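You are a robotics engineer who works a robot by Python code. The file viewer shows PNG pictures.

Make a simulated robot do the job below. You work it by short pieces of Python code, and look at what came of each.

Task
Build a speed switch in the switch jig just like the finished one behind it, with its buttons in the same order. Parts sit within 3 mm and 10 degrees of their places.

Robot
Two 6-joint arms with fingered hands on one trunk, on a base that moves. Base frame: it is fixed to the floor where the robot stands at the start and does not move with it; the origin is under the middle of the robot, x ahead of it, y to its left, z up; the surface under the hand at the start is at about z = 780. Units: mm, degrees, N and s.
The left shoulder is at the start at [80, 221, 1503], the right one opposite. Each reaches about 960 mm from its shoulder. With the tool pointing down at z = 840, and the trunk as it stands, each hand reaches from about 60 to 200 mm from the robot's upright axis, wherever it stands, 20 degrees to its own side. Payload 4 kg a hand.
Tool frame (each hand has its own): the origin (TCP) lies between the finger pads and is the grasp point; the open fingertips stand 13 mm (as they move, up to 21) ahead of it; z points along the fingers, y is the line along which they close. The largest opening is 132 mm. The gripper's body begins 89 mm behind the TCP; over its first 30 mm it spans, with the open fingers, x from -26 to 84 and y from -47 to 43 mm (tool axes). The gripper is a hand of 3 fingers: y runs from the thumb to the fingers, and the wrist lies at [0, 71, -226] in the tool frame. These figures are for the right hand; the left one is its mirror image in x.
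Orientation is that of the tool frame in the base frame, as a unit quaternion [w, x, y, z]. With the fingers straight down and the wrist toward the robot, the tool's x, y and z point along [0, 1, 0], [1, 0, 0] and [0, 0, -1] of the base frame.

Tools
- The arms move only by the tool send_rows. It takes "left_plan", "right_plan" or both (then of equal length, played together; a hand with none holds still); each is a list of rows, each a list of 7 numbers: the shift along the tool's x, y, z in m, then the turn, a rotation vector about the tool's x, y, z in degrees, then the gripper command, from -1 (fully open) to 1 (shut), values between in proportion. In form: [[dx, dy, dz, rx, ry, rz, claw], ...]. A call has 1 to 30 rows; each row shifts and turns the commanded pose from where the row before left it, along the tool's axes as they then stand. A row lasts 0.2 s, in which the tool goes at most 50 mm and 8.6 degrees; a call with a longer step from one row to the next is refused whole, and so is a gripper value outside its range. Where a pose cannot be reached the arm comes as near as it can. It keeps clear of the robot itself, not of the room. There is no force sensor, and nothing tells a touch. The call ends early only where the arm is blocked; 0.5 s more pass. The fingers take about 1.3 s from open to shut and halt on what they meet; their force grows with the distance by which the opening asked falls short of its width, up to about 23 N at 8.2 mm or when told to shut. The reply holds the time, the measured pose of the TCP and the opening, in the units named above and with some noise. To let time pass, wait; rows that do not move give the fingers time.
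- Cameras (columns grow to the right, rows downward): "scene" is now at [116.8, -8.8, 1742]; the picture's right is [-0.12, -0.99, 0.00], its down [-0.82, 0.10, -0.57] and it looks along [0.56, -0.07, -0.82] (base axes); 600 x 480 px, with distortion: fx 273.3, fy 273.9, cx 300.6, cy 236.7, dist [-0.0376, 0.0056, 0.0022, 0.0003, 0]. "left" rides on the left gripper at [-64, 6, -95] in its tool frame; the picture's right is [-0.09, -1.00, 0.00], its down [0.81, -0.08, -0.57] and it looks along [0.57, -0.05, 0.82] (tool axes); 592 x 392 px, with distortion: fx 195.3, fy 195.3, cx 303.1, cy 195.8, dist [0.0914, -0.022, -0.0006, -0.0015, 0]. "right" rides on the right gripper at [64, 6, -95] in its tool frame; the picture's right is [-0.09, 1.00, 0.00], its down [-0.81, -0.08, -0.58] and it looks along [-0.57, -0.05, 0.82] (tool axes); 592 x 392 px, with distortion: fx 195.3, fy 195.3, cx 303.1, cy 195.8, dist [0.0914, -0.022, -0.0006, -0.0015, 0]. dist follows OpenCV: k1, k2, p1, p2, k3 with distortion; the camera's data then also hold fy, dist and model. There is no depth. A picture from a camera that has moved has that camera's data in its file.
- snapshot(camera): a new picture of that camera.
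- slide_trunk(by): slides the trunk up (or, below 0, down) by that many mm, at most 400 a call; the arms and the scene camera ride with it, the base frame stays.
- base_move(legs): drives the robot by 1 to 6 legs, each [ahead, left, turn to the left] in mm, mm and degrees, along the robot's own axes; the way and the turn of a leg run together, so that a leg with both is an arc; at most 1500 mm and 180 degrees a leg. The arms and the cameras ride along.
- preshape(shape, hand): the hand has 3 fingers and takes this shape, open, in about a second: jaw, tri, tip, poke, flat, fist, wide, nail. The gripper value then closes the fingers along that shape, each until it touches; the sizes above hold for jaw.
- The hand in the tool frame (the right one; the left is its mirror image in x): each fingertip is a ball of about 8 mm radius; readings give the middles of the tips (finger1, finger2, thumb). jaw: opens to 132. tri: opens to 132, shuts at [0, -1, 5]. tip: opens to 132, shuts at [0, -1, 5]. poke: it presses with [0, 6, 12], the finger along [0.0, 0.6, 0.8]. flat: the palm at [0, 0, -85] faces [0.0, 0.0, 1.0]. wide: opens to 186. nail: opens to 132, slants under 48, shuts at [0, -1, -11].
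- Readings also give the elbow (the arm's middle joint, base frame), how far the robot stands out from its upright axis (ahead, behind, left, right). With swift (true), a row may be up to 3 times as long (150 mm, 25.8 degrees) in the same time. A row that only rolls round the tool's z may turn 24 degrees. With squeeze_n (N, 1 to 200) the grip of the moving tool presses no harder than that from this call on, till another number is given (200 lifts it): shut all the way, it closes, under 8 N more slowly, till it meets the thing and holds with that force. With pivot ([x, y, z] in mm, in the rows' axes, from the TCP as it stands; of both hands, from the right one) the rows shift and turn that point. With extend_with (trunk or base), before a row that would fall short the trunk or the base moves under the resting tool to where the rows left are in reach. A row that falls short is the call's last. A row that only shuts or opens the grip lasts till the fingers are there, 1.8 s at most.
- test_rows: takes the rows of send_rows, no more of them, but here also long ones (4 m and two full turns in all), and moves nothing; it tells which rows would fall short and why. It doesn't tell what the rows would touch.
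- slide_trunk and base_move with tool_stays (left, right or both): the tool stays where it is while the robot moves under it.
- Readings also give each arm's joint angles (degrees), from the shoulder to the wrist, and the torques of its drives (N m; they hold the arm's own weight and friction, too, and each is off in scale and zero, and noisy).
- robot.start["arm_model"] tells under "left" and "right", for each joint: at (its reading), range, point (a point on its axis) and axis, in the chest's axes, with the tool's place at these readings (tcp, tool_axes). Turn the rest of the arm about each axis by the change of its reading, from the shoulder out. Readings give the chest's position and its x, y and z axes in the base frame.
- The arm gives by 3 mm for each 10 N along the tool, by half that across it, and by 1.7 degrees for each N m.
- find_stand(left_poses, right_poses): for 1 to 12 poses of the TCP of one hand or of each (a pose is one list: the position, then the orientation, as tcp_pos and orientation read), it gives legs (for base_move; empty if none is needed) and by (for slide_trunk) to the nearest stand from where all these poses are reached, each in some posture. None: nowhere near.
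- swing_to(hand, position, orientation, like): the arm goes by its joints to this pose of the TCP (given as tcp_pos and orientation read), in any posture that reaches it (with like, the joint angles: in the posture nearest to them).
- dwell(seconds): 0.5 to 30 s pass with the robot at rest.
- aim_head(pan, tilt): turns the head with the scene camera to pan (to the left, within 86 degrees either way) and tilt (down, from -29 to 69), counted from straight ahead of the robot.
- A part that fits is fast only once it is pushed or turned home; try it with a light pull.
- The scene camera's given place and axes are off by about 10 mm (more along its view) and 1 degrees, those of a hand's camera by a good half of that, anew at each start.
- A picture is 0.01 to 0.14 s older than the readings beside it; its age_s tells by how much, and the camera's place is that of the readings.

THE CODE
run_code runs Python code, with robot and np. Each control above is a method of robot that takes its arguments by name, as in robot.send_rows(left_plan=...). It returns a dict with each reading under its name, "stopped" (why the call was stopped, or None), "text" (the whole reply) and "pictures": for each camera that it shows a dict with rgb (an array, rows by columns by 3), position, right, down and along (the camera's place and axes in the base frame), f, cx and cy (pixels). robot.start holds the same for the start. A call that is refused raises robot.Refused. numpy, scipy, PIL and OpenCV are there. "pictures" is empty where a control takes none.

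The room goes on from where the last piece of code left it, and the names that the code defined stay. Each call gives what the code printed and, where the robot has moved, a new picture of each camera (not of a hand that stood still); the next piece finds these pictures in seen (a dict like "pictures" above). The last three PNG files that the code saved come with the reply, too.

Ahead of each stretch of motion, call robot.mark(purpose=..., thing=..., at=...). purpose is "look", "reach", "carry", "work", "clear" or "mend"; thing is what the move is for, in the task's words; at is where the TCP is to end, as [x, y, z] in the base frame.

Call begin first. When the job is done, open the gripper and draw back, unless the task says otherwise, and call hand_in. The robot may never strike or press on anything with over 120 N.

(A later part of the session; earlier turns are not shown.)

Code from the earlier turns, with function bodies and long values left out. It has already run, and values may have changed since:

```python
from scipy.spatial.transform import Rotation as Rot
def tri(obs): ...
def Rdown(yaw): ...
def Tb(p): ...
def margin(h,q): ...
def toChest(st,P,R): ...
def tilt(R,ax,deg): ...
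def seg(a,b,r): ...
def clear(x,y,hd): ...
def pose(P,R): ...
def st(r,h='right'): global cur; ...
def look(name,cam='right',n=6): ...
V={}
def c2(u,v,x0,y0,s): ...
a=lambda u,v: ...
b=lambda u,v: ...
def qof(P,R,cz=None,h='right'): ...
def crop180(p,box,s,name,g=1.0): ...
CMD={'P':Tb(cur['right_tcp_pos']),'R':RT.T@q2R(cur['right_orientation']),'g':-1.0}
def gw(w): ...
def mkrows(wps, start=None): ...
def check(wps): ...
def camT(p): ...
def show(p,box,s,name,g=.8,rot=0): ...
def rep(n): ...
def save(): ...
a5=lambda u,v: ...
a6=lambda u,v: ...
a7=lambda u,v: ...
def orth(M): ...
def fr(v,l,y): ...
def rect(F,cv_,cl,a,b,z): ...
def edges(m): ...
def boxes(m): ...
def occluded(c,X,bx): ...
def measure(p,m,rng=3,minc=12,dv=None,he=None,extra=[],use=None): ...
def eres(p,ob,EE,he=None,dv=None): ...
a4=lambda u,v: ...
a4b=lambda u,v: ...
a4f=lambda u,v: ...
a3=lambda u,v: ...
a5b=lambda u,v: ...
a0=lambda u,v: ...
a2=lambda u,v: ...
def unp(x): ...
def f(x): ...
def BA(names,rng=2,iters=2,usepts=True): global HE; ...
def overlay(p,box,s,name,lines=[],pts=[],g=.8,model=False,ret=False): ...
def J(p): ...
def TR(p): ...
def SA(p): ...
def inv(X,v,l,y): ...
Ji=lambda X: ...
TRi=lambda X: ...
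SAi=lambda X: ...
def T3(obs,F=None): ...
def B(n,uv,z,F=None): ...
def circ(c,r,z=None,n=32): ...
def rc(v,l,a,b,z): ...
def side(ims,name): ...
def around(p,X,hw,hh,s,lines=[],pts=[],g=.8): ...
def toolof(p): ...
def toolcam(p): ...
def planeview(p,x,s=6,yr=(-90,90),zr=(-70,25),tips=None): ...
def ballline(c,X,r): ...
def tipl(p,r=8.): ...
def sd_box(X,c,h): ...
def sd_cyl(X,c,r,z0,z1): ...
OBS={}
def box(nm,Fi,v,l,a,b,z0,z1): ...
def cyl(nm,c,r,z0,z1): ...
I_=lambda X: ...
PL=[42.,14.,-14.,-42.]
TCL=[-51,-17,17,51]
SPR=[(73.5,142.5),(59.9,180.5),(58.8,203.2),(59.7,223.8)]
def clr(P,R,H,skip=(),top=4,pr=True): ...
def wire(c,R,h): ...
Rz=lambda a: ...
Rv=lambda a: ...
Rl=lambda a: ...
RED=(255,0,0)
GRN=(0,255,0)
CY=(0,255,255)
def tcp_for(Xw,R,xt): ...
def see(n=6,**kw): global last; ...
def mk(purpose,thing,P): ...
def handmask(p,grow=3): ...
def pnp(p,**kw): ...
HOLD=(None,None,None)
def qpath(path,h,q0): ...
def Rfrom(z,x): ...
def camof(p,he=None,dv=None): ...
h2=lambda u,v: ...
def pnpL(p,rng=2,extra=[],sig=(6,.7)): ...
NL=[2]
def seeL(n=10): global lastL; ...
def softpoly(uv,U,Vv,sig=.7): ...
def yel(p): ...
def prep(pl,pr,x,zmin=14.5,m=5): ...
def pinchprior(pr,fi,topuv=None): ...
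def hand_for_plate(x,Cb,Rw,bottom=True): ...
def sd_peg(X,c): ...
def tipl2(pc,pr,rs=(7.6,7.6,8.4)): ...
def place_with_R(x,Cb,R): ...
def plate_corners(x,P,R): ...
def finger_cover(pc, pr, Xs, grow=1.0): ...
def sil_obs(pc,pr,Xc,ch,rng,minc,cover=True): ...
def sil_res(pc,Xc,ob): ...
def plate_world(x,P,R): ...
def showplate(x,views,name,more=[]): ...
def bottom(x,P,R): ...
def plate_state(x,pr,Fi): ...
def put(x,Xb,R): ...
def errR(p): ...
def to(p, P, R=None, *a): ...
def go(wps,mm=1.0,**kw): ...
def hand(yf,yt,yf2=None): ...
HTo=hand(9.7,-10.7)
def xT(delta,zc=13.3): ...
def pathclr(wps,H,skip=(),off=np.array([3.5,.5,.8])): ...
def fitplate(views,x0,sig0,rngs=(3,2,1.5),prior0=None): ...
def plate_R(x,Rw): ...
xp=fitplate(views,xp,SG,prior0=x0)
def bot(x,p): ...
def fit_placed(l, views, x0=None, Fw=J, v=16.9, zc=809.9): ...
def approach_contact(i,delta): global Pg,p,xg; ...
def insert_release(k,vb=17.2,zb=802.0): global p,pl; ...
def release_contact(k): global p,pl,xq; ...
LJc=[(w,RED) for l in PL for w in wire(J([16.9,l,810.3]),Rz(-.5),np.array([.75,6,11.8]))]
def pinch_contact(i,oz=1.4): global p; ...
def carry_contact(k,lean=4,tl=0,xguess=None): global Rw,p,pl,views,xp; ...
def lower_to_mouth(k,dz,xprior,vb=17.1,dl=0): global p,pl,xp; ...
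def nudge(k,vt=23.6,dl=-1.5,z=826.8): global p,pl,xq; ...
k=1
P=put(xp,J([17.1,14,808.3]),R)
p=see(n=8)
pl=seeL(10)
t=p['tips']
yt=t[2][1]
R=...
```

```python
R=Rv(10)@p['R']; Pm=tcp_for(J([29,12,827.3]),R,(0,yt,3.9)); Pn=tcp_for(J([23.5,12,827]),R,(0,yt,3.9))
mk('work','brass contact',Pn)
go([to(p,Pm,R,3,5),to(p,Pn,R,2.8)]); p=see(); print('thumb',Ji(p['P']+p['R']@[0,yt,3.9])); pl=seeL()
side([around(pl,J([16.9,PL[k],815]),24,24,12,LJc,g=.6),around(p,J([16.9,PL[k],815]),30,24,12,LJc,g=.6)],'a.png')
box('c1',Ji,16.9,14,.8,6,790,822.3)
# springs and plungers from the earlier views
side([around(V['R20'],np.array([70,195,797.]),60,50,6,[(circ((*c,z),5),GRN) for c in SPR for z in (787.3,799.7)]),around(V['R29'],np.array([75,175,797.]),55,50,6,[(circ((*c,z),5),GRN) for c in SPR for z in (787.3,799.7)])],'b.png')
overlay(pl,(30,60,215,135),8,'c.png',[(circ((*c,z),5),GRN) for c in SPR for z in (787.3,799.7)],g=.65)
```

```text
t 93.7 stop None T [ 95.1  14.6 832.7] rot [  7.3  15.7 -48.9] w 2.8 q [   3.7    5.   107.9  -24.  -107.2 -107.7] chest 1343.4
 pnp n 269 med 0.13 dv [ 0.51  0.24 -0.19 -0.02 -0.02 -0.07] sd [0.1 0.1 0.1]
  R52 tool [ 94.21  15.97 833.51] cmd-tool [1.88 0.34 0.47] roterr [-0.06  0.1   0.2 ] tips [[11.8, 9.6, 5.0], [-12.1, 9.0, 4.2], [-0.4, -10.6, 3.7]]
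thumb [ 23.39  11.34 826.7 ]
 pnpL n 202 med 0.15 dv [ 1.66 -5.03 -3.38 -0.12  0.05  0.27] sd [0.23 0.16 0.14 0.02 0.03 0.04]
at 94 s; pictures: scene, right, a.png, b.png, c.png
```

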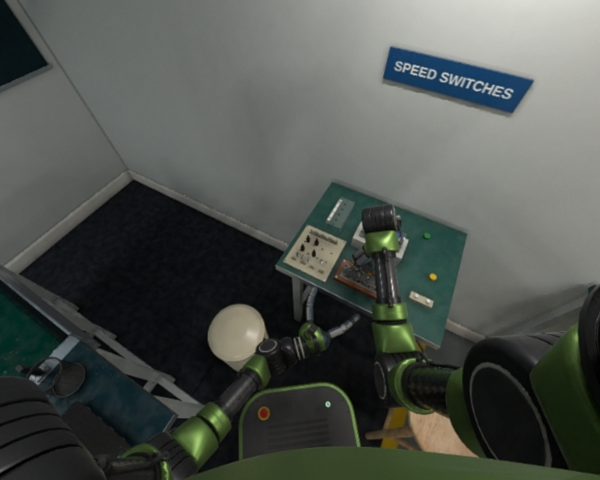

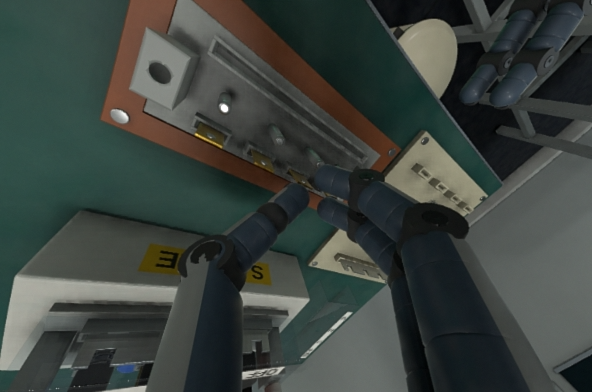

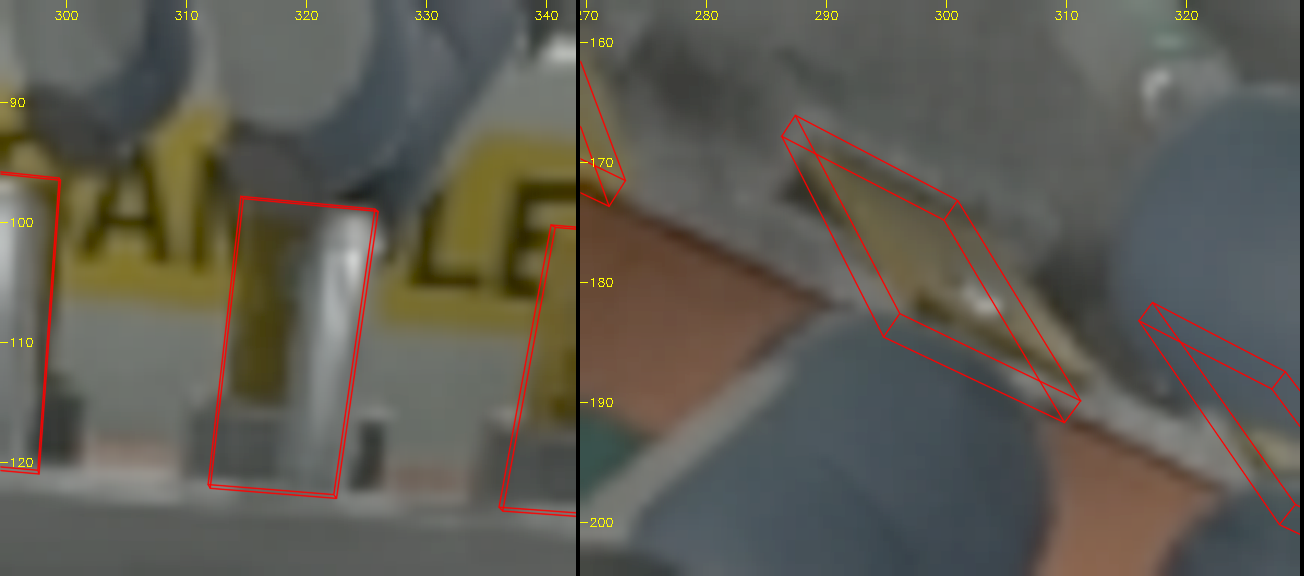

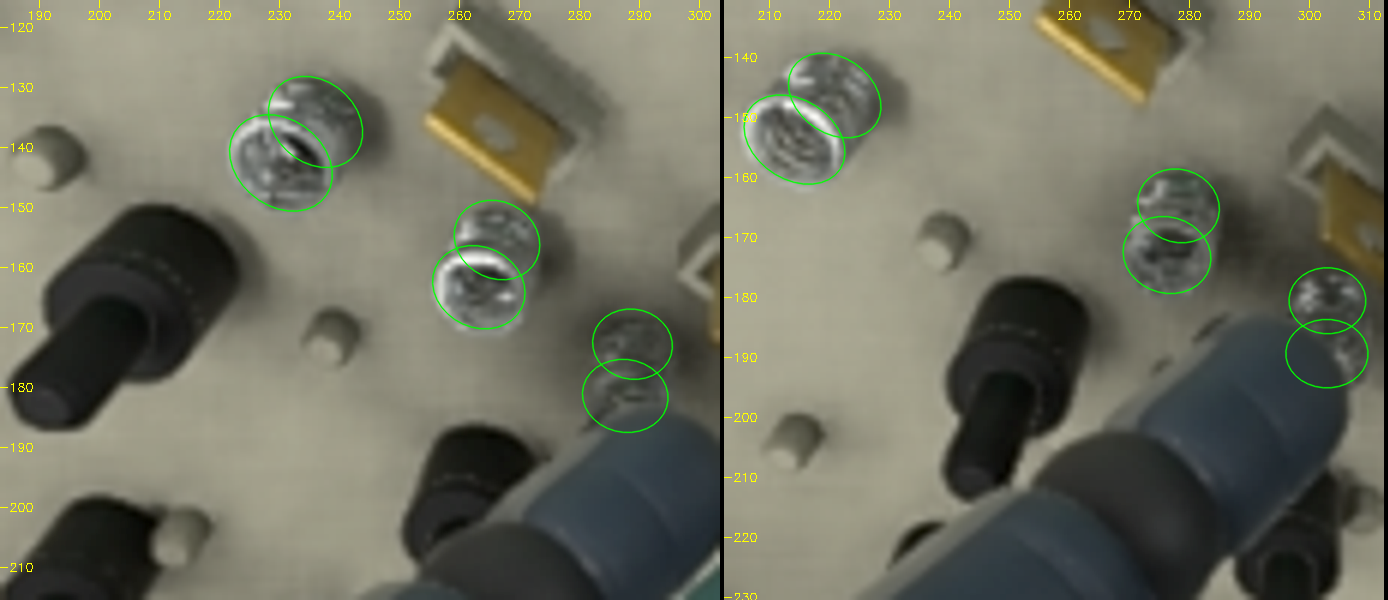

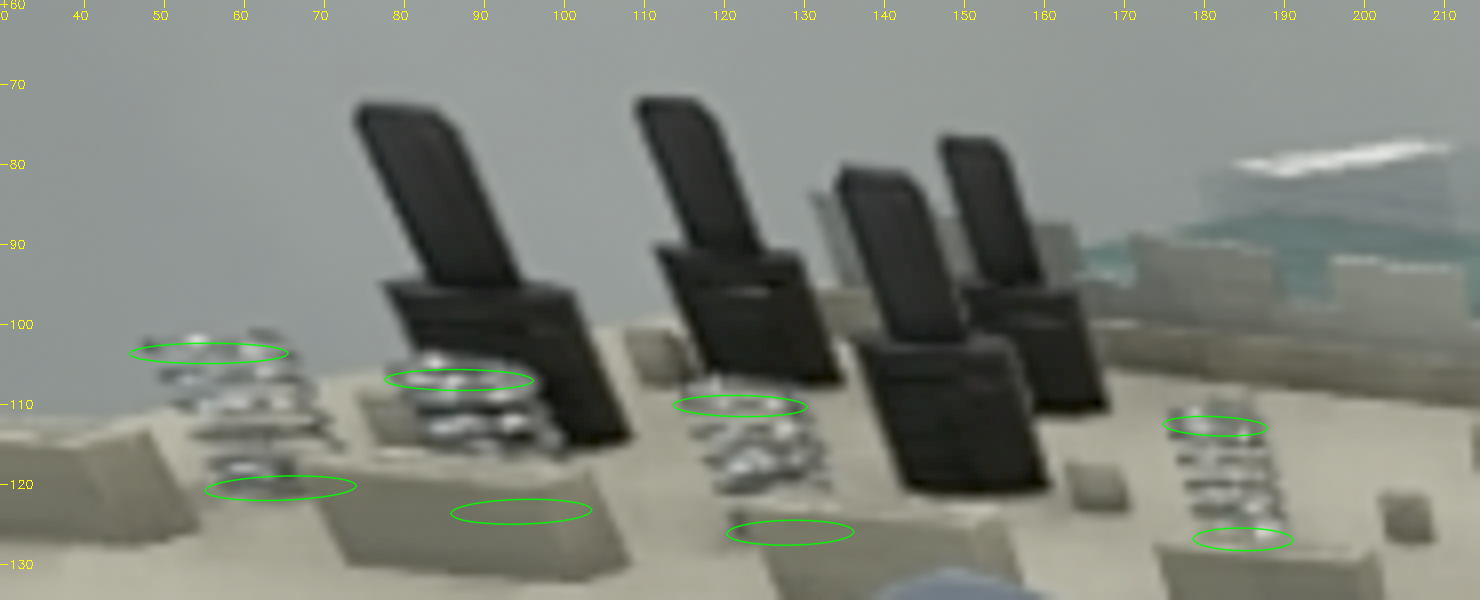

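```python
def cylpts(c,r,z0,z1,n=24,R=None):
    t=np.linspace(0,2*np.pi,n,endpoint=False); X=np.r_[np.c_[r*np.cos(t),r*np.sin(t),np.full(n,z0)],np.c_[r*np.cos(t),r*np.sin(t),np.full(n,z1)]]
    return np.array([c[0],c[1],c[2] if len(c)>2 else 0])+(X if R is None else X@R.T)
def plg_lines(c,zb,R=None,col=RED):
    R=np.eye(3) if R is None else R; c=np.array([c[0],c[1],zb])
    return [(c+circ((0,0,z),r)@R.T,col) for z,r in ((0,PB),(PHB,PB),(PHB,PS),(PHT,PS))]
PB,PS,PHB,PHT=7.0,3.7,14.5,32.
for nm,o in [('p1',[('R7',(294.6,188.7)),('R2',(227.2,112.5))]),('p3',[('R7',a7(517,742)),('R2',a2(636,291))]),('p4',[('R7',a7(566,858)),('R2',a2(655,233))])]: print(nm,T3(o))
Lc=V['L%d'%(NL[0]-1)]
print(tri([(camof(Lc),(139.3,81)),(camof(V['R7']),(294.6,189))]),tri([(camof(Lc),(79.5,73)),(camof(V['R7']),(298,227.3))]))
print(tri([(camof(Lc),(150.8,77.2)),(camof(V['R7']),a7(517,742))]),tri([(camof(Lc),(113.3,72.3)),(camof(V['R7']),a7(566,858))]))
PLG=[(85.5,175.6),(87.7,219.3),(128.6,184.8),(127.5,220)]
L=[l for c in PLG for l in plg_lines(c,787.3)]
overlay(Lc,(65,60,175,130),10,'a.png',L,g=.6)
side([overlay(V['R7'],(230,155,320,240),8,None,L,g=.6,ret=True),overlay(V['R2'],(220,65,290,135),10,None,L,g=.6,ret=True)],'b.png')
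```

```text
p1 (array([ 85.5 , 175.93, 817.17]), np.float64(0.2))
p3 (array([130.73, 189.85, 815.09]), np.float64(0.7))
p4 (array([128.44, 221.3 , 815.75]), np.float64(0.7))
(array([ 85.39, 174.79, 819.45]), [array([0.19, 0.1 ]), array([0.07, 0.14])]) (array([ 87.25, 218.33, 819.3 ]), [array([0.91, 0.5 ]), array([0.27, 0.49])])
(array([129.49, 186.82, 819.08]), [array([0.18, 0.09]), array([0.08, 0.15])]) (array([127.58, 218.31, 819.03]), [array([0.52, 0.29]), array([0.18, 0.36])])
at 94 s; pictures: a.png, b.png
```

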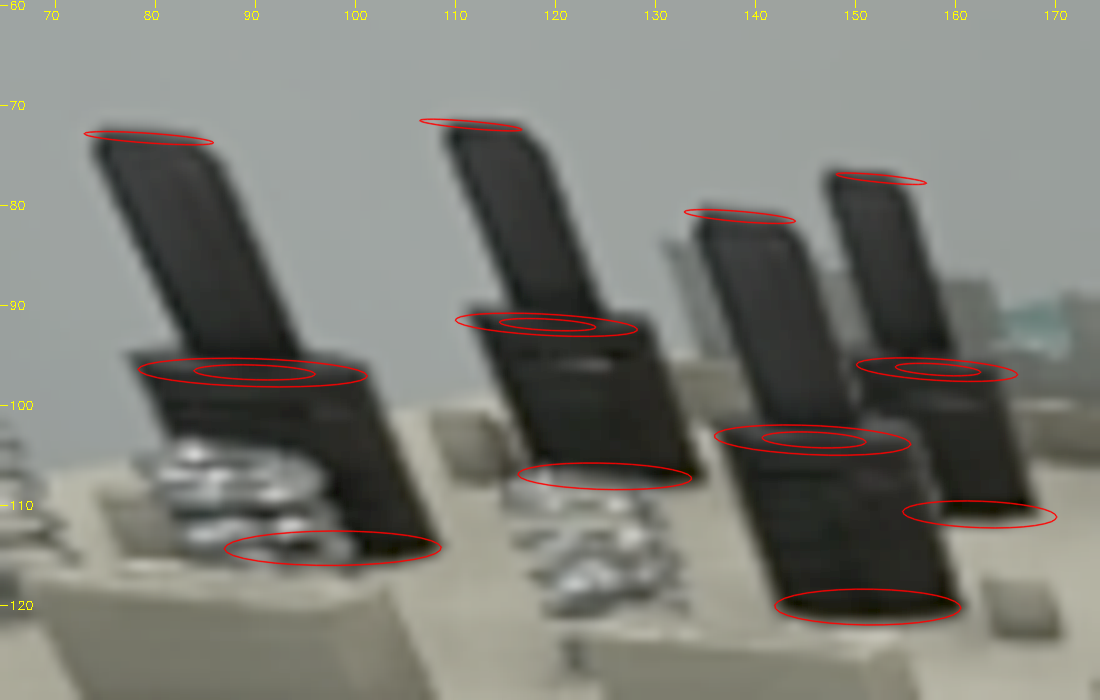

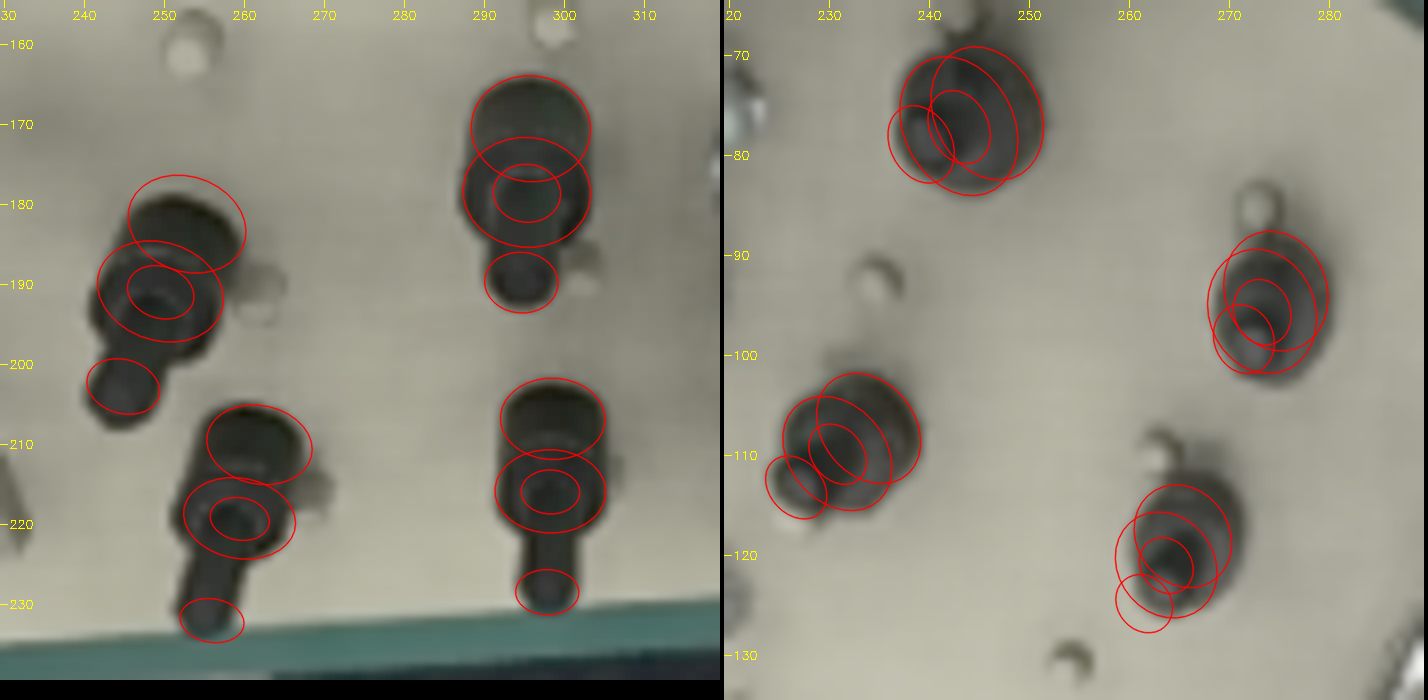

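```python
PHB=15.
PLG=[(85.4,175.4),(87.6,219.5),(129.8,187.5),(128,219)]
for i,c in enumerate(PLG): cyl('tpb%d'%i,c,7,780,802.3); cyl('tps%d'%i,c,3.7,780,819.3)
for i,c in enumerate(SPR): cyl('ts%d'%i,c,5,780,801.3)
for i,l in enumerate(TCL): box('trim%d'%i,TRi,-61.6,l,3.3,8.9,780,795.3)
for k_ in ['a','b']:
    for i,l in enumerate(TCL): cyl('tpeg%s%d'%(k_,i),TR([-22 if k_=='a' else 18,l,0]),2.7,780,793)
for i in range(4): box('c%d'%i,Ji,16.9,PL[i],1.2,6,790,822.3)
def pinch(fi,r):
    s=1 if fi==0 else -1; Dd=7.8+8.5+2*r; dy=np.sqrt(Dd*Dd-144); yt=-.3-dy/2; yf=yt+dy; k=(8.5+r)/Dd
    return np.array([s*12*k,yt+dy*k,4.25]),np.array([s*12,dy,0])/Dd,yf,yt
def Rpinch(fi,r,yaw,al):
    c,ax,yf,yt=pinch(fi,r); return Rdown(yaw)@Rot.from_rotvec(ax*np.radians(al)*(1 if fi==0 else -1)).as_matrix()
def Hpinch(fi,r,op=0,idle=None):
    c,ax,yf,yt=pinch(fi,r); yi=yf+op if idle is None else idle
    return hand(yf+op,yt-op,yi) if fi==0 else hand(yi,yt-op,yf+op)
def sweep_clr(X,fi,r,yaw,al,op,skip):
    c=pinch(fi,r)[0]; R=Rpinch(fi,r,yaw,al); P=np.array(X)-R@c
    H=np.r_[Hpinch(fi,r,op),Hpinch(fi,r,0,4.)]; Xs=P+H[:,:3]@R.T
    return min((f(Xs)-H[:,3]).min() for k,f in OBS.items() if k not in skip),P,R
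print((Rpinch(0,5,180,30)@np.array([[12,10,4.6],[-12,10,4.6]]).T).T)
def search_pick(c,zc,r,skip,op=2.5,als=(0,15,30),yaws=range(120,221,10),n=5):
    out=[]
    for fi in (0,1):
        for al in als:
            for yaw in yaws:
                d,P,R=sweep_clr((*c,zc),fi,r,yaw,al,op,skip); m=min(margin('right',qof(P,R)),margin('right',qof(P+[0,0,30],R)))
                if m>2: out.append((round(d,1),'f%d'%(fi+1),yaw,al,round(m)))
    out.sort(key=lambda x:-x[0]+x[3]*.01); print(out[:n]); return out
for i,gone in [(0,[]),(1,[0]),(2,[0]),(3,[0]),(1,[0,2]),(3,[0,2]),(2,[0,1]),(3,[0,1,2])]:
    print('spring',i,'gone',gone,end=' '); search_pick(SPR[i],799,4.9,['ts%d'%j for j in gone+[i]])
```

```text
[[ -9.32 -13.32  -0.93]
 [ -8.02   8.14 -11.6 ]]
spring 0 gone [] [(np.float64(2.7), 'f1', 180, 0, 31), (np.float64(1.8), 'f2', 180, 0, 31), (np.float64(1.5), 'f1', 190, 0, 32), (np.float64(0.3), 'f2', 190, 0, 31), (np.float64(0.2), 'f1', 170, 0, 26)]
spring 1 gone [0] [(np.float64(-1.5), 'f2', 220, 0, 3), (np.float64(-4.0), 'f2', 150, 0, 13), (np.float64(-4.4), 'f1', 200, 0, 26), (np.float64(-4.4), 'f1', 210, 0, 16), (np.float64(-4.4), 'f1', 220, 0, 5)]
spring 2 gone [0] [(np.float64(-4.0), 'f1', 210, 15, 21), (np.float64(-4.4), 'f2', 160, 0, 18), (np.float64(-4.4), 'f2', 170, 0, 24), (np.float64(-4.6), 'f1', 220, 0, 7), (np.float64(-5.1), 'f1', 220, 15, 11)]
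spring 3 gone [0] [(np.float64(-1.7), 'f2', 150, 0, 13), (np.float64(-3.1), 'f2', 160, 0, 19), (np.float64(-3.2), 'f2', 160, 15, 28), (np.float64(-3.8), 'f1', 180, 0, 30), (np.float64(-3.8), 'f2', 150, 15, 21)]
spring 1 gone [0, 2] [(np.float64(-1.5), 'f2', 220, 0, 3), (np.float64(-4.0), 'f2', 150, 0, 13), (np.float64(-4.3), 'f1', 180, 0, 30), (np.float64(-4.4), 'f1', 190, 0, 34), (np.float64(-4.4), 'f1', 200, 0, 26)]
spring 3 gone [0, 2] [(np.float64(-1.7), 'f2', 150, 0, 13), (np.float64(-3.1), 'f2', 160, 0, 19), (np.float64(-3.2), 'f2', 160, 15, 28), (np.float64(-3.8), 'f1', 180, 0, 30), (np.float64(-3.8), 'f2', 150, 15, 21)]
spring 2 gone [0, 1] [(np.float64(-3.5), 'f2', 190, 0, 35), (np.float64(-4.0), 'f1', 210, 15, 21), (np.float64(-4.3), 'f2', 180, 0, 30), (np.float64(-4.4), 'f2', 160, 0, 18), (np.float64(-4.4), 'f2', 170, 0, 24)]
spring 3 gone [0, 1, 2] [(np.float64(-1.7), 'f2', 150, 0, 13), (np.float64(-3.1), 'f2', 160, 0, 19), (np.float64(-3.2), 'f2', 160, 15, 28), (np.float64(-3.8), 'f1', 180, 0, 30), (np.float64(-3.8), 'f2', 150, 15, 21)]
at 94 s; pictures: none, as the robot has not moved
```

```python
def Rpinch(fi,r,yaw,al):
    c,ax,yf,yt=pinch(fi,r); return Rdown(yaw)@Rot.from_rotvec(-ax*np.radians(al)*(1 if fi==0 else -1)).as_matrix()
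for zc in (799.5,):
  for i,gone in [(1,[0]),(2,[0]),(3,[0]),(1,[0,2]),(3,[0,2]),(2,[0,1]),(2,[0,3]),(2,[0,1,3]),(3,[0,1,2])]:
    print(zc,'spring',i,'gone',gone,end=' '); o=search_pick(SPR[i],zc,4.9,['ts%d'%j for j in gone+[i]],op=2,als=(0,15,30,45),yaws=range(90,250,5),n=0); print([(float(a),b,c,d,e) for a,b,c,d,e in o[:7]])
```

```text
799.5 spring 1 gone [0] []
[(-0.0, 'f1', 210, 30, 9), (-0.2, 'f1', 210, 15, 13), (-0.4, 'f1', 215, 15, 7), (-0.1, 'f1', 100, 45, 17), (-0.3, 'f1', 215, 30, 4), (-0.5, 'f1', 105, 30, 7), (-0.4, 'f1', 105, 45, 21)]
799.5 spring 2 gone [0] []
[(0.9, 'f2', 165, 30, 9), (0.7, 'f2', 160, 30, 7), (0.5, 'f2', 160, 15, 11), (0.6, 'f2', 170, 30, 11), (0.4, 'f2', 155, 30, 5), (-0.0, 'f2', 175, 30, 13), (-0.8, 'f2', 155, 15, 9)]
799.5 spring 3 gone [0] []
[(0.6, 'f1', 200, 15, 28), (0.2, 'f1', 200, 30, 24), (-0.3, 'f1', 205, 15, 22), (-0.5, 'f1', 195, 15, 33), (-0.7, 'f2', 245, 15, 3), (-0.9, 'f1', 205, 30, 18), (-1.2, 'f2', 150, 0, 13)]
799.5 spring 1 gone [0, 2] []
[(1.9, 'f1', 90, 45, 9), (1.1, 'f1', 95, 45, 13), (0.9, 'f1', 215, 30, 4), (0.7, 'f1', 215, 15, 7), (0.3, 'f1', 100, 30, 4), (0.0, 'f2', 145, 15, 3), (0.3, 'f1', 100, 45, 17)]
799.5 spring 3 gone [0, 2] []
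[(4.1, 'f1', 245, 30, 4), (3.9, 'f1', 245, 45, 5), (3.2, 'f1', 215, 45, 3), (2.9, 'f1', 215, 30, 7), (2.7, 'f1', 210, 30, 13), (1.8, 'f1', 205, 30, 18), (1.4, 'f1', 205, 15, 22)]
799.5 spring 2 gone [0, 1] []
[(1.2, 'f2', 165, 15, 13), (0.8, 'f2', 170, 15, 16), (0.9, 'f2', 165, 30, 9), (0.7, 'f2', 160, 15, 11), (0.7, 'f2', 160, 30, 7), (0.8, 'f1', 110, 45, 24), (0.6, 'f1', 110, 30, 10)]
799.5 spring 2 gone [0, 3] []
[(0.9, 'f2', 165, 30, 9), (0.7, 'f2', 160, 30, 7), (0.5, 'f2', 160, 15, 11), (0.6, 'f2', 170, 30, 11), (0.5, 'f2', 155, 30, 5), (-0.0, 'f2', 175, 30, 13), (-0.8, 'f2', 155, 15, 9)]
799.5 spring 2 gone [0, 1, 3] []
[(4.1, 'f1', 245, 30, 5), (1.4, 'f1', 245, 15, 6), (1.2, 'f2', 165, 15, 13), (1.4, 'f1', 90, 45, 9), (1.1, 'f1', 245, 45, 5), (0.8, 'f2', 170, 15, 16), (0.9, 'f2', 165, 30, 9)]
799.5 spring 3 gone [0, 1, 2] []
[(4.1, 'f1', 245, 30, 4), (3.9, 'f1', 245, 45, 5), (3.2, 'f1', 215, 45, 3), (2.9, 'f1', 215, 30, 7), (2.7, 'f1', 210, 30, 13), (1.8, 'f1', 205, 30, 18), (1.4, 'f1', 205, 15, 22)]
at 94 s; pictures: none, as the robot has not moved
```

```python
def search_place(k,fi,al,r,zs,op=2,need=1.0,yaws=range(110,215,5),skip=[]):
    out=[]
    for yaw in yaws:
        best=None
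        for z in zs:
            d,P,R=sweep_clr(J([0,PL[k],z]),fi,r,yaw,al,op,['peg%d'%k]+skip)
            if d<need: break
            best=(z,yaw,round(min(margin('right',qof(P,R)),margin('right',qof(P+[0,0,25],R)))))
        if best and best[2]>2: out.append(best)
    out.sort(); return out[:4]
for fi,al in [(0,0),(0,15),(0,30),(1,15),(1,30)]:
    for k in range(4): print('f%d'%(fi+1),al,'peg',k,search_place(k,fi,al,4.9,range(838,812,-1)))
```

```text
f1 0 peg 0 []
f1 0 peg 1 [(829, 200, 7), (830, 195, 12), (831, 190, 17), (832, 130, 4)]
f1 0 peg 2 [(829, 200, 3), (830, 195, 8), (831, 125, 3), (831, 190, 14)]
f1 0 peg 3 [(832, 130, 7), (832, 135, 10), (832, 140, 13), (832, 145, 16)]
f1 15 peg 0 [(834, 125, 9), (834, 130, 12), (834, 135, 15), (834, 140, 17)]
f1 15 peg 1 [(829, 110, 3), (829, 200, 3), (830, 115, 6), (831, 120, 8)]
f1 15 peg 2 [(829, 110, 5), (830, 115, 7), (831, 120, 10), (831, 190, 10)]
f1 15 peg 3 [(832, 135, 20), (832, 140, 21), (832, 145, 21), (832, 150, 21)]
f1 30 peg 0 [(832, 130, 23), (832, 135, 23), (832, 140, 23), (832, 145, 23)]
f1 30 peg 1 [(829, 110, 17), (831, 115, 20), (831, 120, 21), (831, 195, 6)]
f1 30 peg 2 [(829, 110, 19), (831, 115, 20), (831, 120, 19), (832, 125, 19)]
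f1 30 peg 3 [(832, 140, 18), (832, 145, 19), (832, 150, 19), (832, 155, 20)]
f2 15 peg 0 [(832, 180, 18), (832, 185, 19), (832, 190, 15), (832, 195, 10)]
f2 15 peg 1 [(824, 145, 4), (826, 150, 6), (828, 155, 8), (830, 160, 10)]
f2 15 peg 2 [(824, 145, 5), (826, 150, 7), (828, 155, 9), (830, 160, 11)]
f2 15 peg 3 [(834, 180, 14), (834, 185, 10), (834, 190, 6), (835, 175, 18)]
f2 30 peg 0 [(832, 180, 10), (832, 185, 12), (832, 190, 10), (832, 195, 7)]
f2 30 peg 1 [(831, 165, 4), (832, 170, 6), (832, 175, 8), (832, 180, 11)]
f2 30 peg 2 [(830, 160, 3), (831, 165, 5), (832, 170, 7), (832, 175, 9)]
f2 30 peg 3 [(832, 180, 10), (832, 185, 6), (832, 190, 3), (834, 175, 10)]
at 94 s; pictures: none, as the robot has not moved
```

```python
for al in (0,10,15,20):
    print(al,[(yaw,round(float(sweep_clr((*SPR[0],799),0,4.9,yaw,al,2.5,['ts0'])[0]),1)) for yaw in (165,170,175,180,185,190)],[(yaw,round(float(sweep_clr(J([0,-42,831.5]),0,4.9,yaw,al,2,['peg3'])[0]),1)) for yaw in (150,160,170,180,190)])
def spr_lines(X,R=None,col=GRN,h=14,r=4.9):
    R=np.eye(3) if R is None else R
    return [(np.array(X)+circ((0,0,z),r)@R.T,col) for z in (0,h)]
```

```text
0 [(165, -0.8), (170, 0.2), (175, 1.4), (180, 2.7), (185, 2.4), (190, 1.5)] [(150, 1.1), (160, 1.1), (170, 1.1), (180, 1.2), (190, -0.5)]
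10 [(165, 1.8), (170, 2.6), (175, 3.5), (180, 3.4), (185, 2.4), (190, 1.5)] [(150, 0.9), (160, 0.9), (170, 0.9), (180, 1.1), (190, -0.5)]
15 [(165, 3.2), (170, 3.8), (175, 3.8), (180, 3.4), (185, 2.4), (190, 1.5)] [(150, 0.8), (160, 0.8), (170, 0.8), (180, 1.0), (190, -0.4)]
20 [(165, 3.7), (170, 3.7), (175, 3.7), (180, 3.4), (185, 2.5), (190, 1.6)] [(150, 0.7), (160, 0.7), (170, 0.8), (180, 0.9), (190, -0.4)]
at 94 s; pictures: none, as the robot has not moved
```

```python
RS=4.9
def grasp_pose(X,fi,r,yaw,al,dy=0):
    c=pinch(fi,r)[0]+[0,dy,0]; R=Rpinch(fi,r,yaw,al); return np.array(X,float)-R@c,R
Pg,Rg=grasp_pose((*SPR[0],799),0,RS,176,12); O=np.array([3.3,.8,.8])
wp=[(CMD['P']+[2,0,12],None,None,7),((92,70,858),Rl(4)@Rdown(155),gw(11),30),(Pg+O+[0,-6,42],Rg,None,35),(Pg+O+[0,0,20],Rg,None,12)]
pathclr(wp,hand(13.5,-14),off=O); mk('reach','spring',Pg)
go(wp+[HOLD]); p=see(); print(Pg-p['P'])
around_=lambda pc,X,hw,hh,s,L=[],g=.65:around(pc,np.array(X,float),hw,hh,s,L,g=g)
side([around_(p,(*SPR[0],800),50,45,10,spr_lines((*SPR[0],787.3))+tipl(p))],'a.png')
```

```text
clear [3.0, 8.6, 11.7, 11.8, 14.3, 16.6, 17.6, 27.8, 38.4, 28.7, 20.8, 12.1] margin [7, 6, 8, 10, 13, 15, 19, 23, 27, 32, 33, 35]
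t 96.6 stop None T [ 77.1 146.  823.7] rot [10.7  5.2 -3.9] w 10.5 q [ -12.6    5.1  104.5  -21.   -80.2 -126.5] chest 1343.4
 pnp n 129 med 0.1 dv [-0.12 -0.94  0.28  0.01  0.07 -0.  ] sd [0.16 0.08 0.11]
  R53 tool [ 74.95 147.64 823.61] cmd-tool [2.68 0.89 1.48] roterr [-0.08  0.02  0.1 ] tips [[11.4, 12.0, 5.3], [-11.9, 12.1, 5.3], [0.3, -15.6, 3.9]]
[ -0.62   0.09 -19.32]
at 97 s; pictures: scene, right, a.png
```

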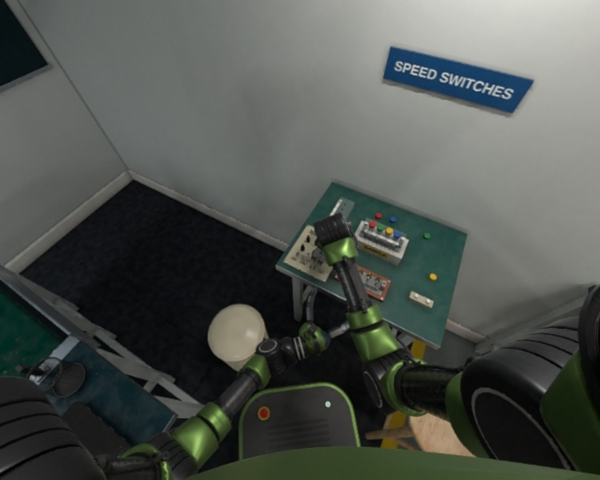

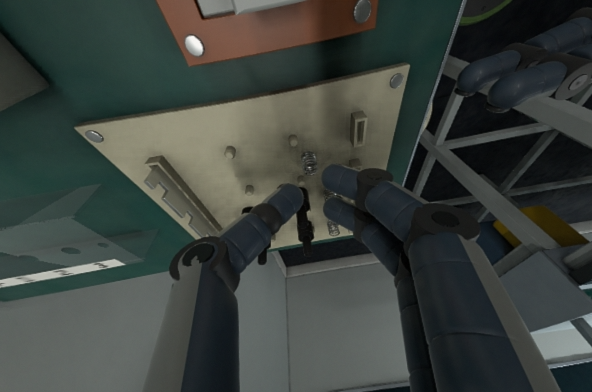

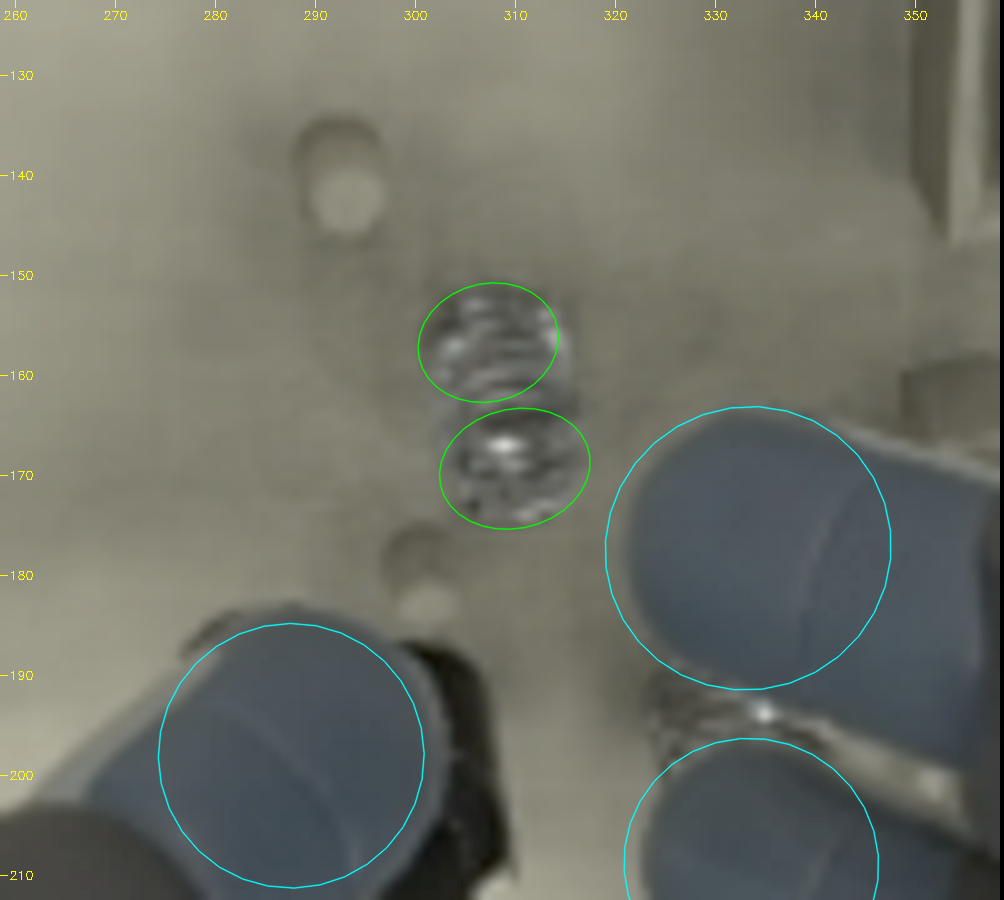

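```python
Pg,Rg=grasp_pose((73.2,142.5,799),0,RS,176,12)
w=list(to(p,Pg,Rg,7)); w[0][2]-=.4
go([tuple(w)]); p=see(); print(Pg-p['P']); pl=seeL()
side([around_(p,(*SPR[0],797),40,35,10,spr_lines((73.2,142.5,787.3))+tipl(p)),around_(pl,(*SPR[0],797),30,35,10,spr_lines((73.2,142.5,787.3))+tipl2(pl,p))],'a.png')
```

```text
t 97.6 stop None T [ 75.2 147.5 804.3] rot [10.7  5.2 -3.9] w 10.5 q [ -12.8    4.5  102.   -21.4  -77.4 -125.1] chest 1343.4
 pnp n 128 med 0.08 dv [-0.91 -0.98  0.33  0.04  0.06 -0.04] sd [0.11 0.06 0.09]
  R54 tool [ 73.28 148.11 804.42] cmd-tool [3.44 0.5  0.96] roterr [-0.18  0.11  0.2 ] tips [[11.4, 12.0, 5.3], [-11.9, 12.1, 5.3], [0.3, -15.6, 3.9]]
[ 0.76 -0.39 -0.12]
 pnpL n 241 med 0.15 dv [ 1.52 -4.93 -3.41 -0.14  0.02  0.28] sd [0.23 0.17 0.14 0.02 0.03 0.04]
at 98 s; pictures: scene, right, a.png
```

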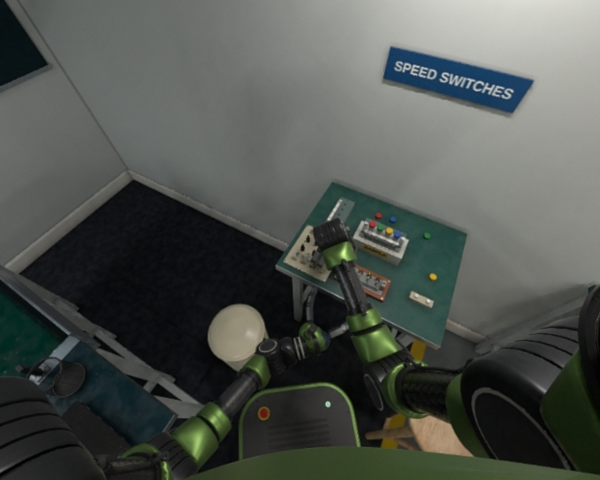

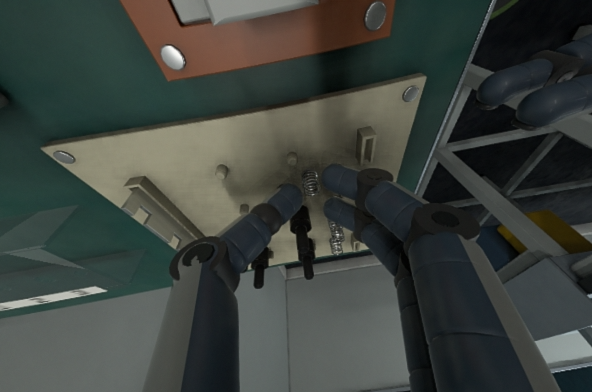

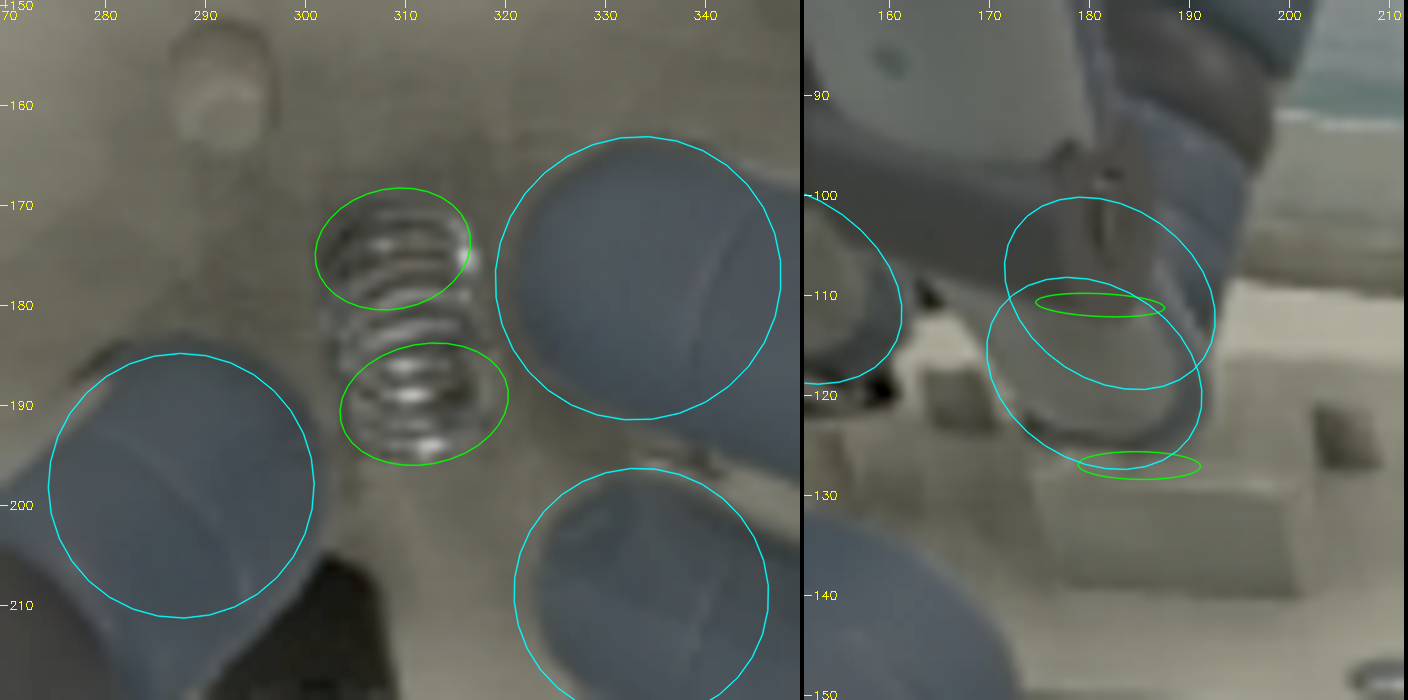

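```python
go([(CMD['P']+[.5,-.4,0],None,None),(None,None,1.0),HOLD],squeeze_n=4); p=see(); pl=seeL()
side([around_(p,(*SPR[0],797),40,35,10,spr_lines((73.2,142.5,787.3))),around_(pl,(*SPR[0],797),30,35,10,spr_lines((73.2,142.5,787.3)))],'a.png')
```

```text
t 98.9 stop None T [ 75.7 145.6 804.4] rot [10.7  5.2 -4. ] w 2.9 q [ -12.7    4.4  102.1  -21.3  -77.4 -125.2] chest 1343.3
 pnp n 129 med 0.1 dv [-0.88 -0.34  1.25  0.04  0.09  0.03] sd [0.11 0.06 0.09]
  R55 tool [ 73.85 147.49 804.5 ] cmd-tool [3.37 0.72 0.87] roterr [-0.13  0.06  0.16] tips [[12.1, 10.9, 5.5], [-12.1, 5.5, 2.9], [0.1, -9.2, 4.0]]
 pnpL n 242 med 0.14 dv [ 1.47 -4.9  -3.47 -0.14  0.    0.28] sd [0.23 0.17 0.14 0.02 0.03 0.04]
at 99 s; pictures: scene, right, a.png
```

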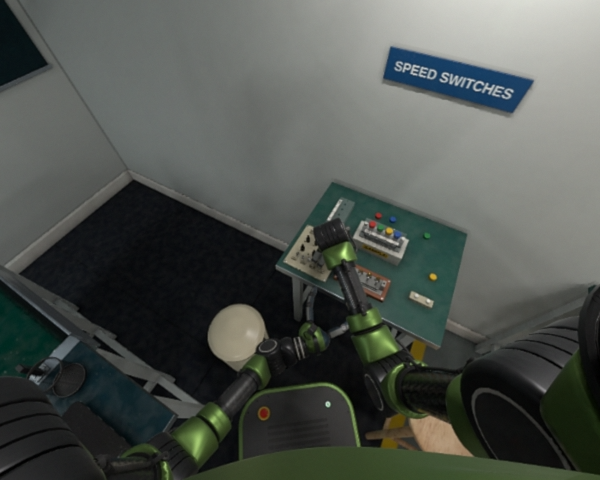

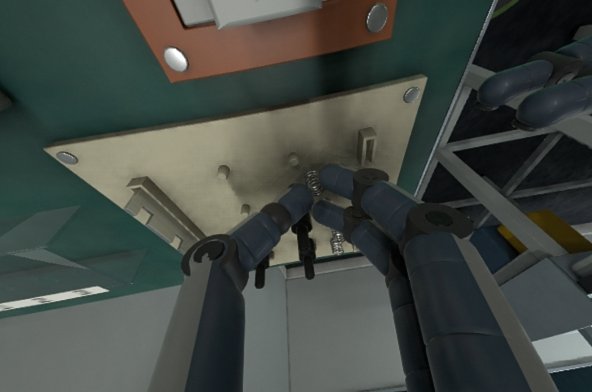

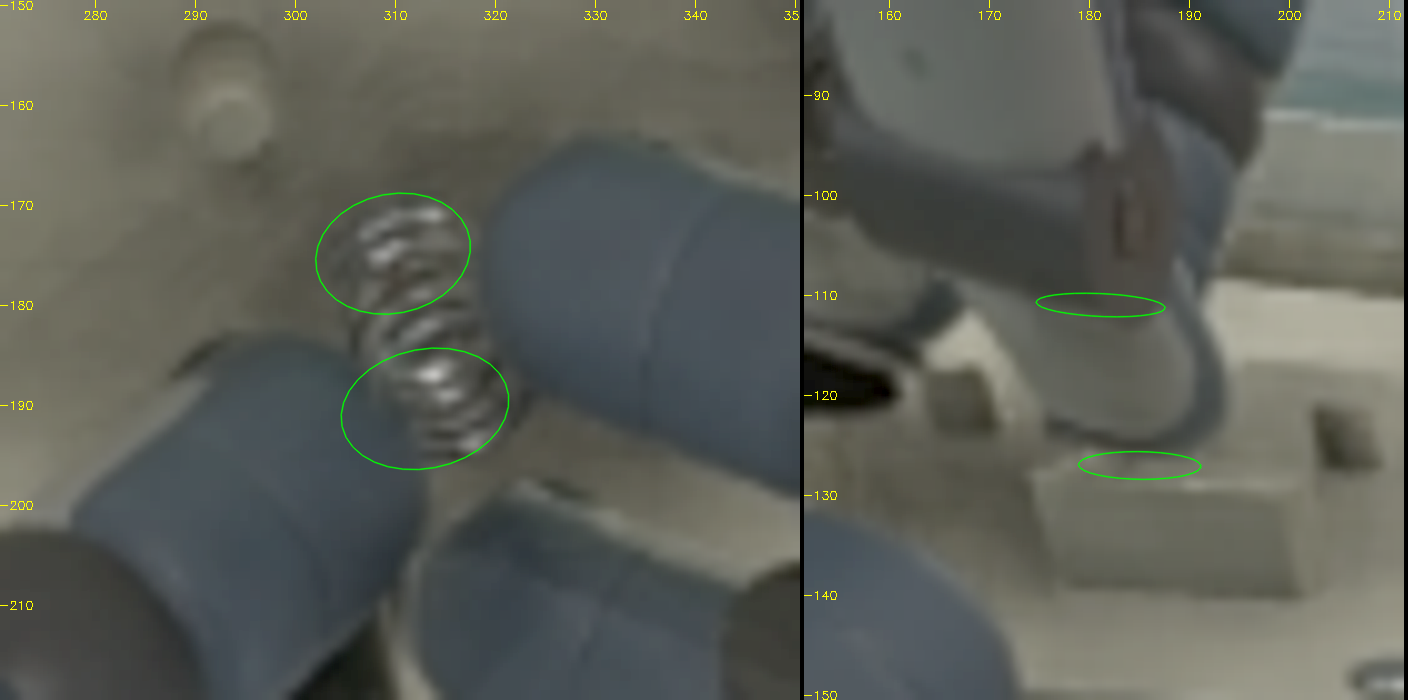

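```python
del OBS['ts0']
k=3; Pp,Rp_=grasp_pose(J([0,PL[k],845]),0,RS,172,12); O=np.array([2.2,.4,.6])
wp=[(CMD['P']+[0,0,14],None,None,7),(CMD['P']+[2,-20,55],None,None,24),(Pp+O+[0,45,12],Rp_,None,40),(Pp+O,Rp_,None,25)]
pathclr(wp,hand(11,-9.2,5),off=O); mk('carry','spring',Pp-[0,0,13])
go(wp+[HOLD]); p=see(n=12); pl=seeL(16)
cS=p['P']+p['R']@(pinch(0,RS)[0]+[0,1,0]); print(Ji(cS))
pegl=lambda k:[(J(circ((0,PL[k],z),2.75)),CY) for z in (821.3,798.2)]+[(J(np.array([[0,PL[k],821.3],[0,PL[k],824]])),CY)]
side([around_(p,cS-[0,0,8],30,38,11,spr_lines(cS-[0,0,11.7])+pegl(k)),around_(pl,cS-[0,0,10],24,30,14,spr_lines(cS-[0,0,11.7])+pegl(k))],'a.png')
side([around_(p,cS-[0,0,8],30,38,11),around_(pl,cS-[0,0,10],24,30,14)],'b.png')
```

```text
clear [8.0, 9.3, 22.7, 43.2, 24.8, 18.3, 23.1, 26.8, 20.6, 10.8] margin [37, 36, 33, 30, 30, 30, 27, 24, 23, 23]
t 101.5 stop None T [ 76.9 -37.3 850. ] rot [10.9  4.7 -7.8] w 2.9 q [  11.3  -10.1  125.3  -10.1  -80.7 -146.1] chest 1342.5
 pnp n 185 med 0.13 dv [0.88 0.84 0.23 0.03 0.02 0.05] sd [0.16 0.1  0.12]
  R56 tool [ 75.72 -36.69 850.55] cmd-tool [ 3.87 -1.72  0.34] roterr [-0.08  0.09  0.18] tips [[11.9, 10.9, 4.9], [-12.1, 5.5, 2.9], [0.1, -9.2, 4.0]]
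 pnpL n 225 med 0.13 dv [ 1.45 -5.1  -3.54 -0.13 -0.01  0.26] sd [0.24 0.17 0.15 0.02 0.03 0.04]
[ -2.68 -39.78 845.36]
at 101 s; pictures: scene, right, a.png, b.png
```

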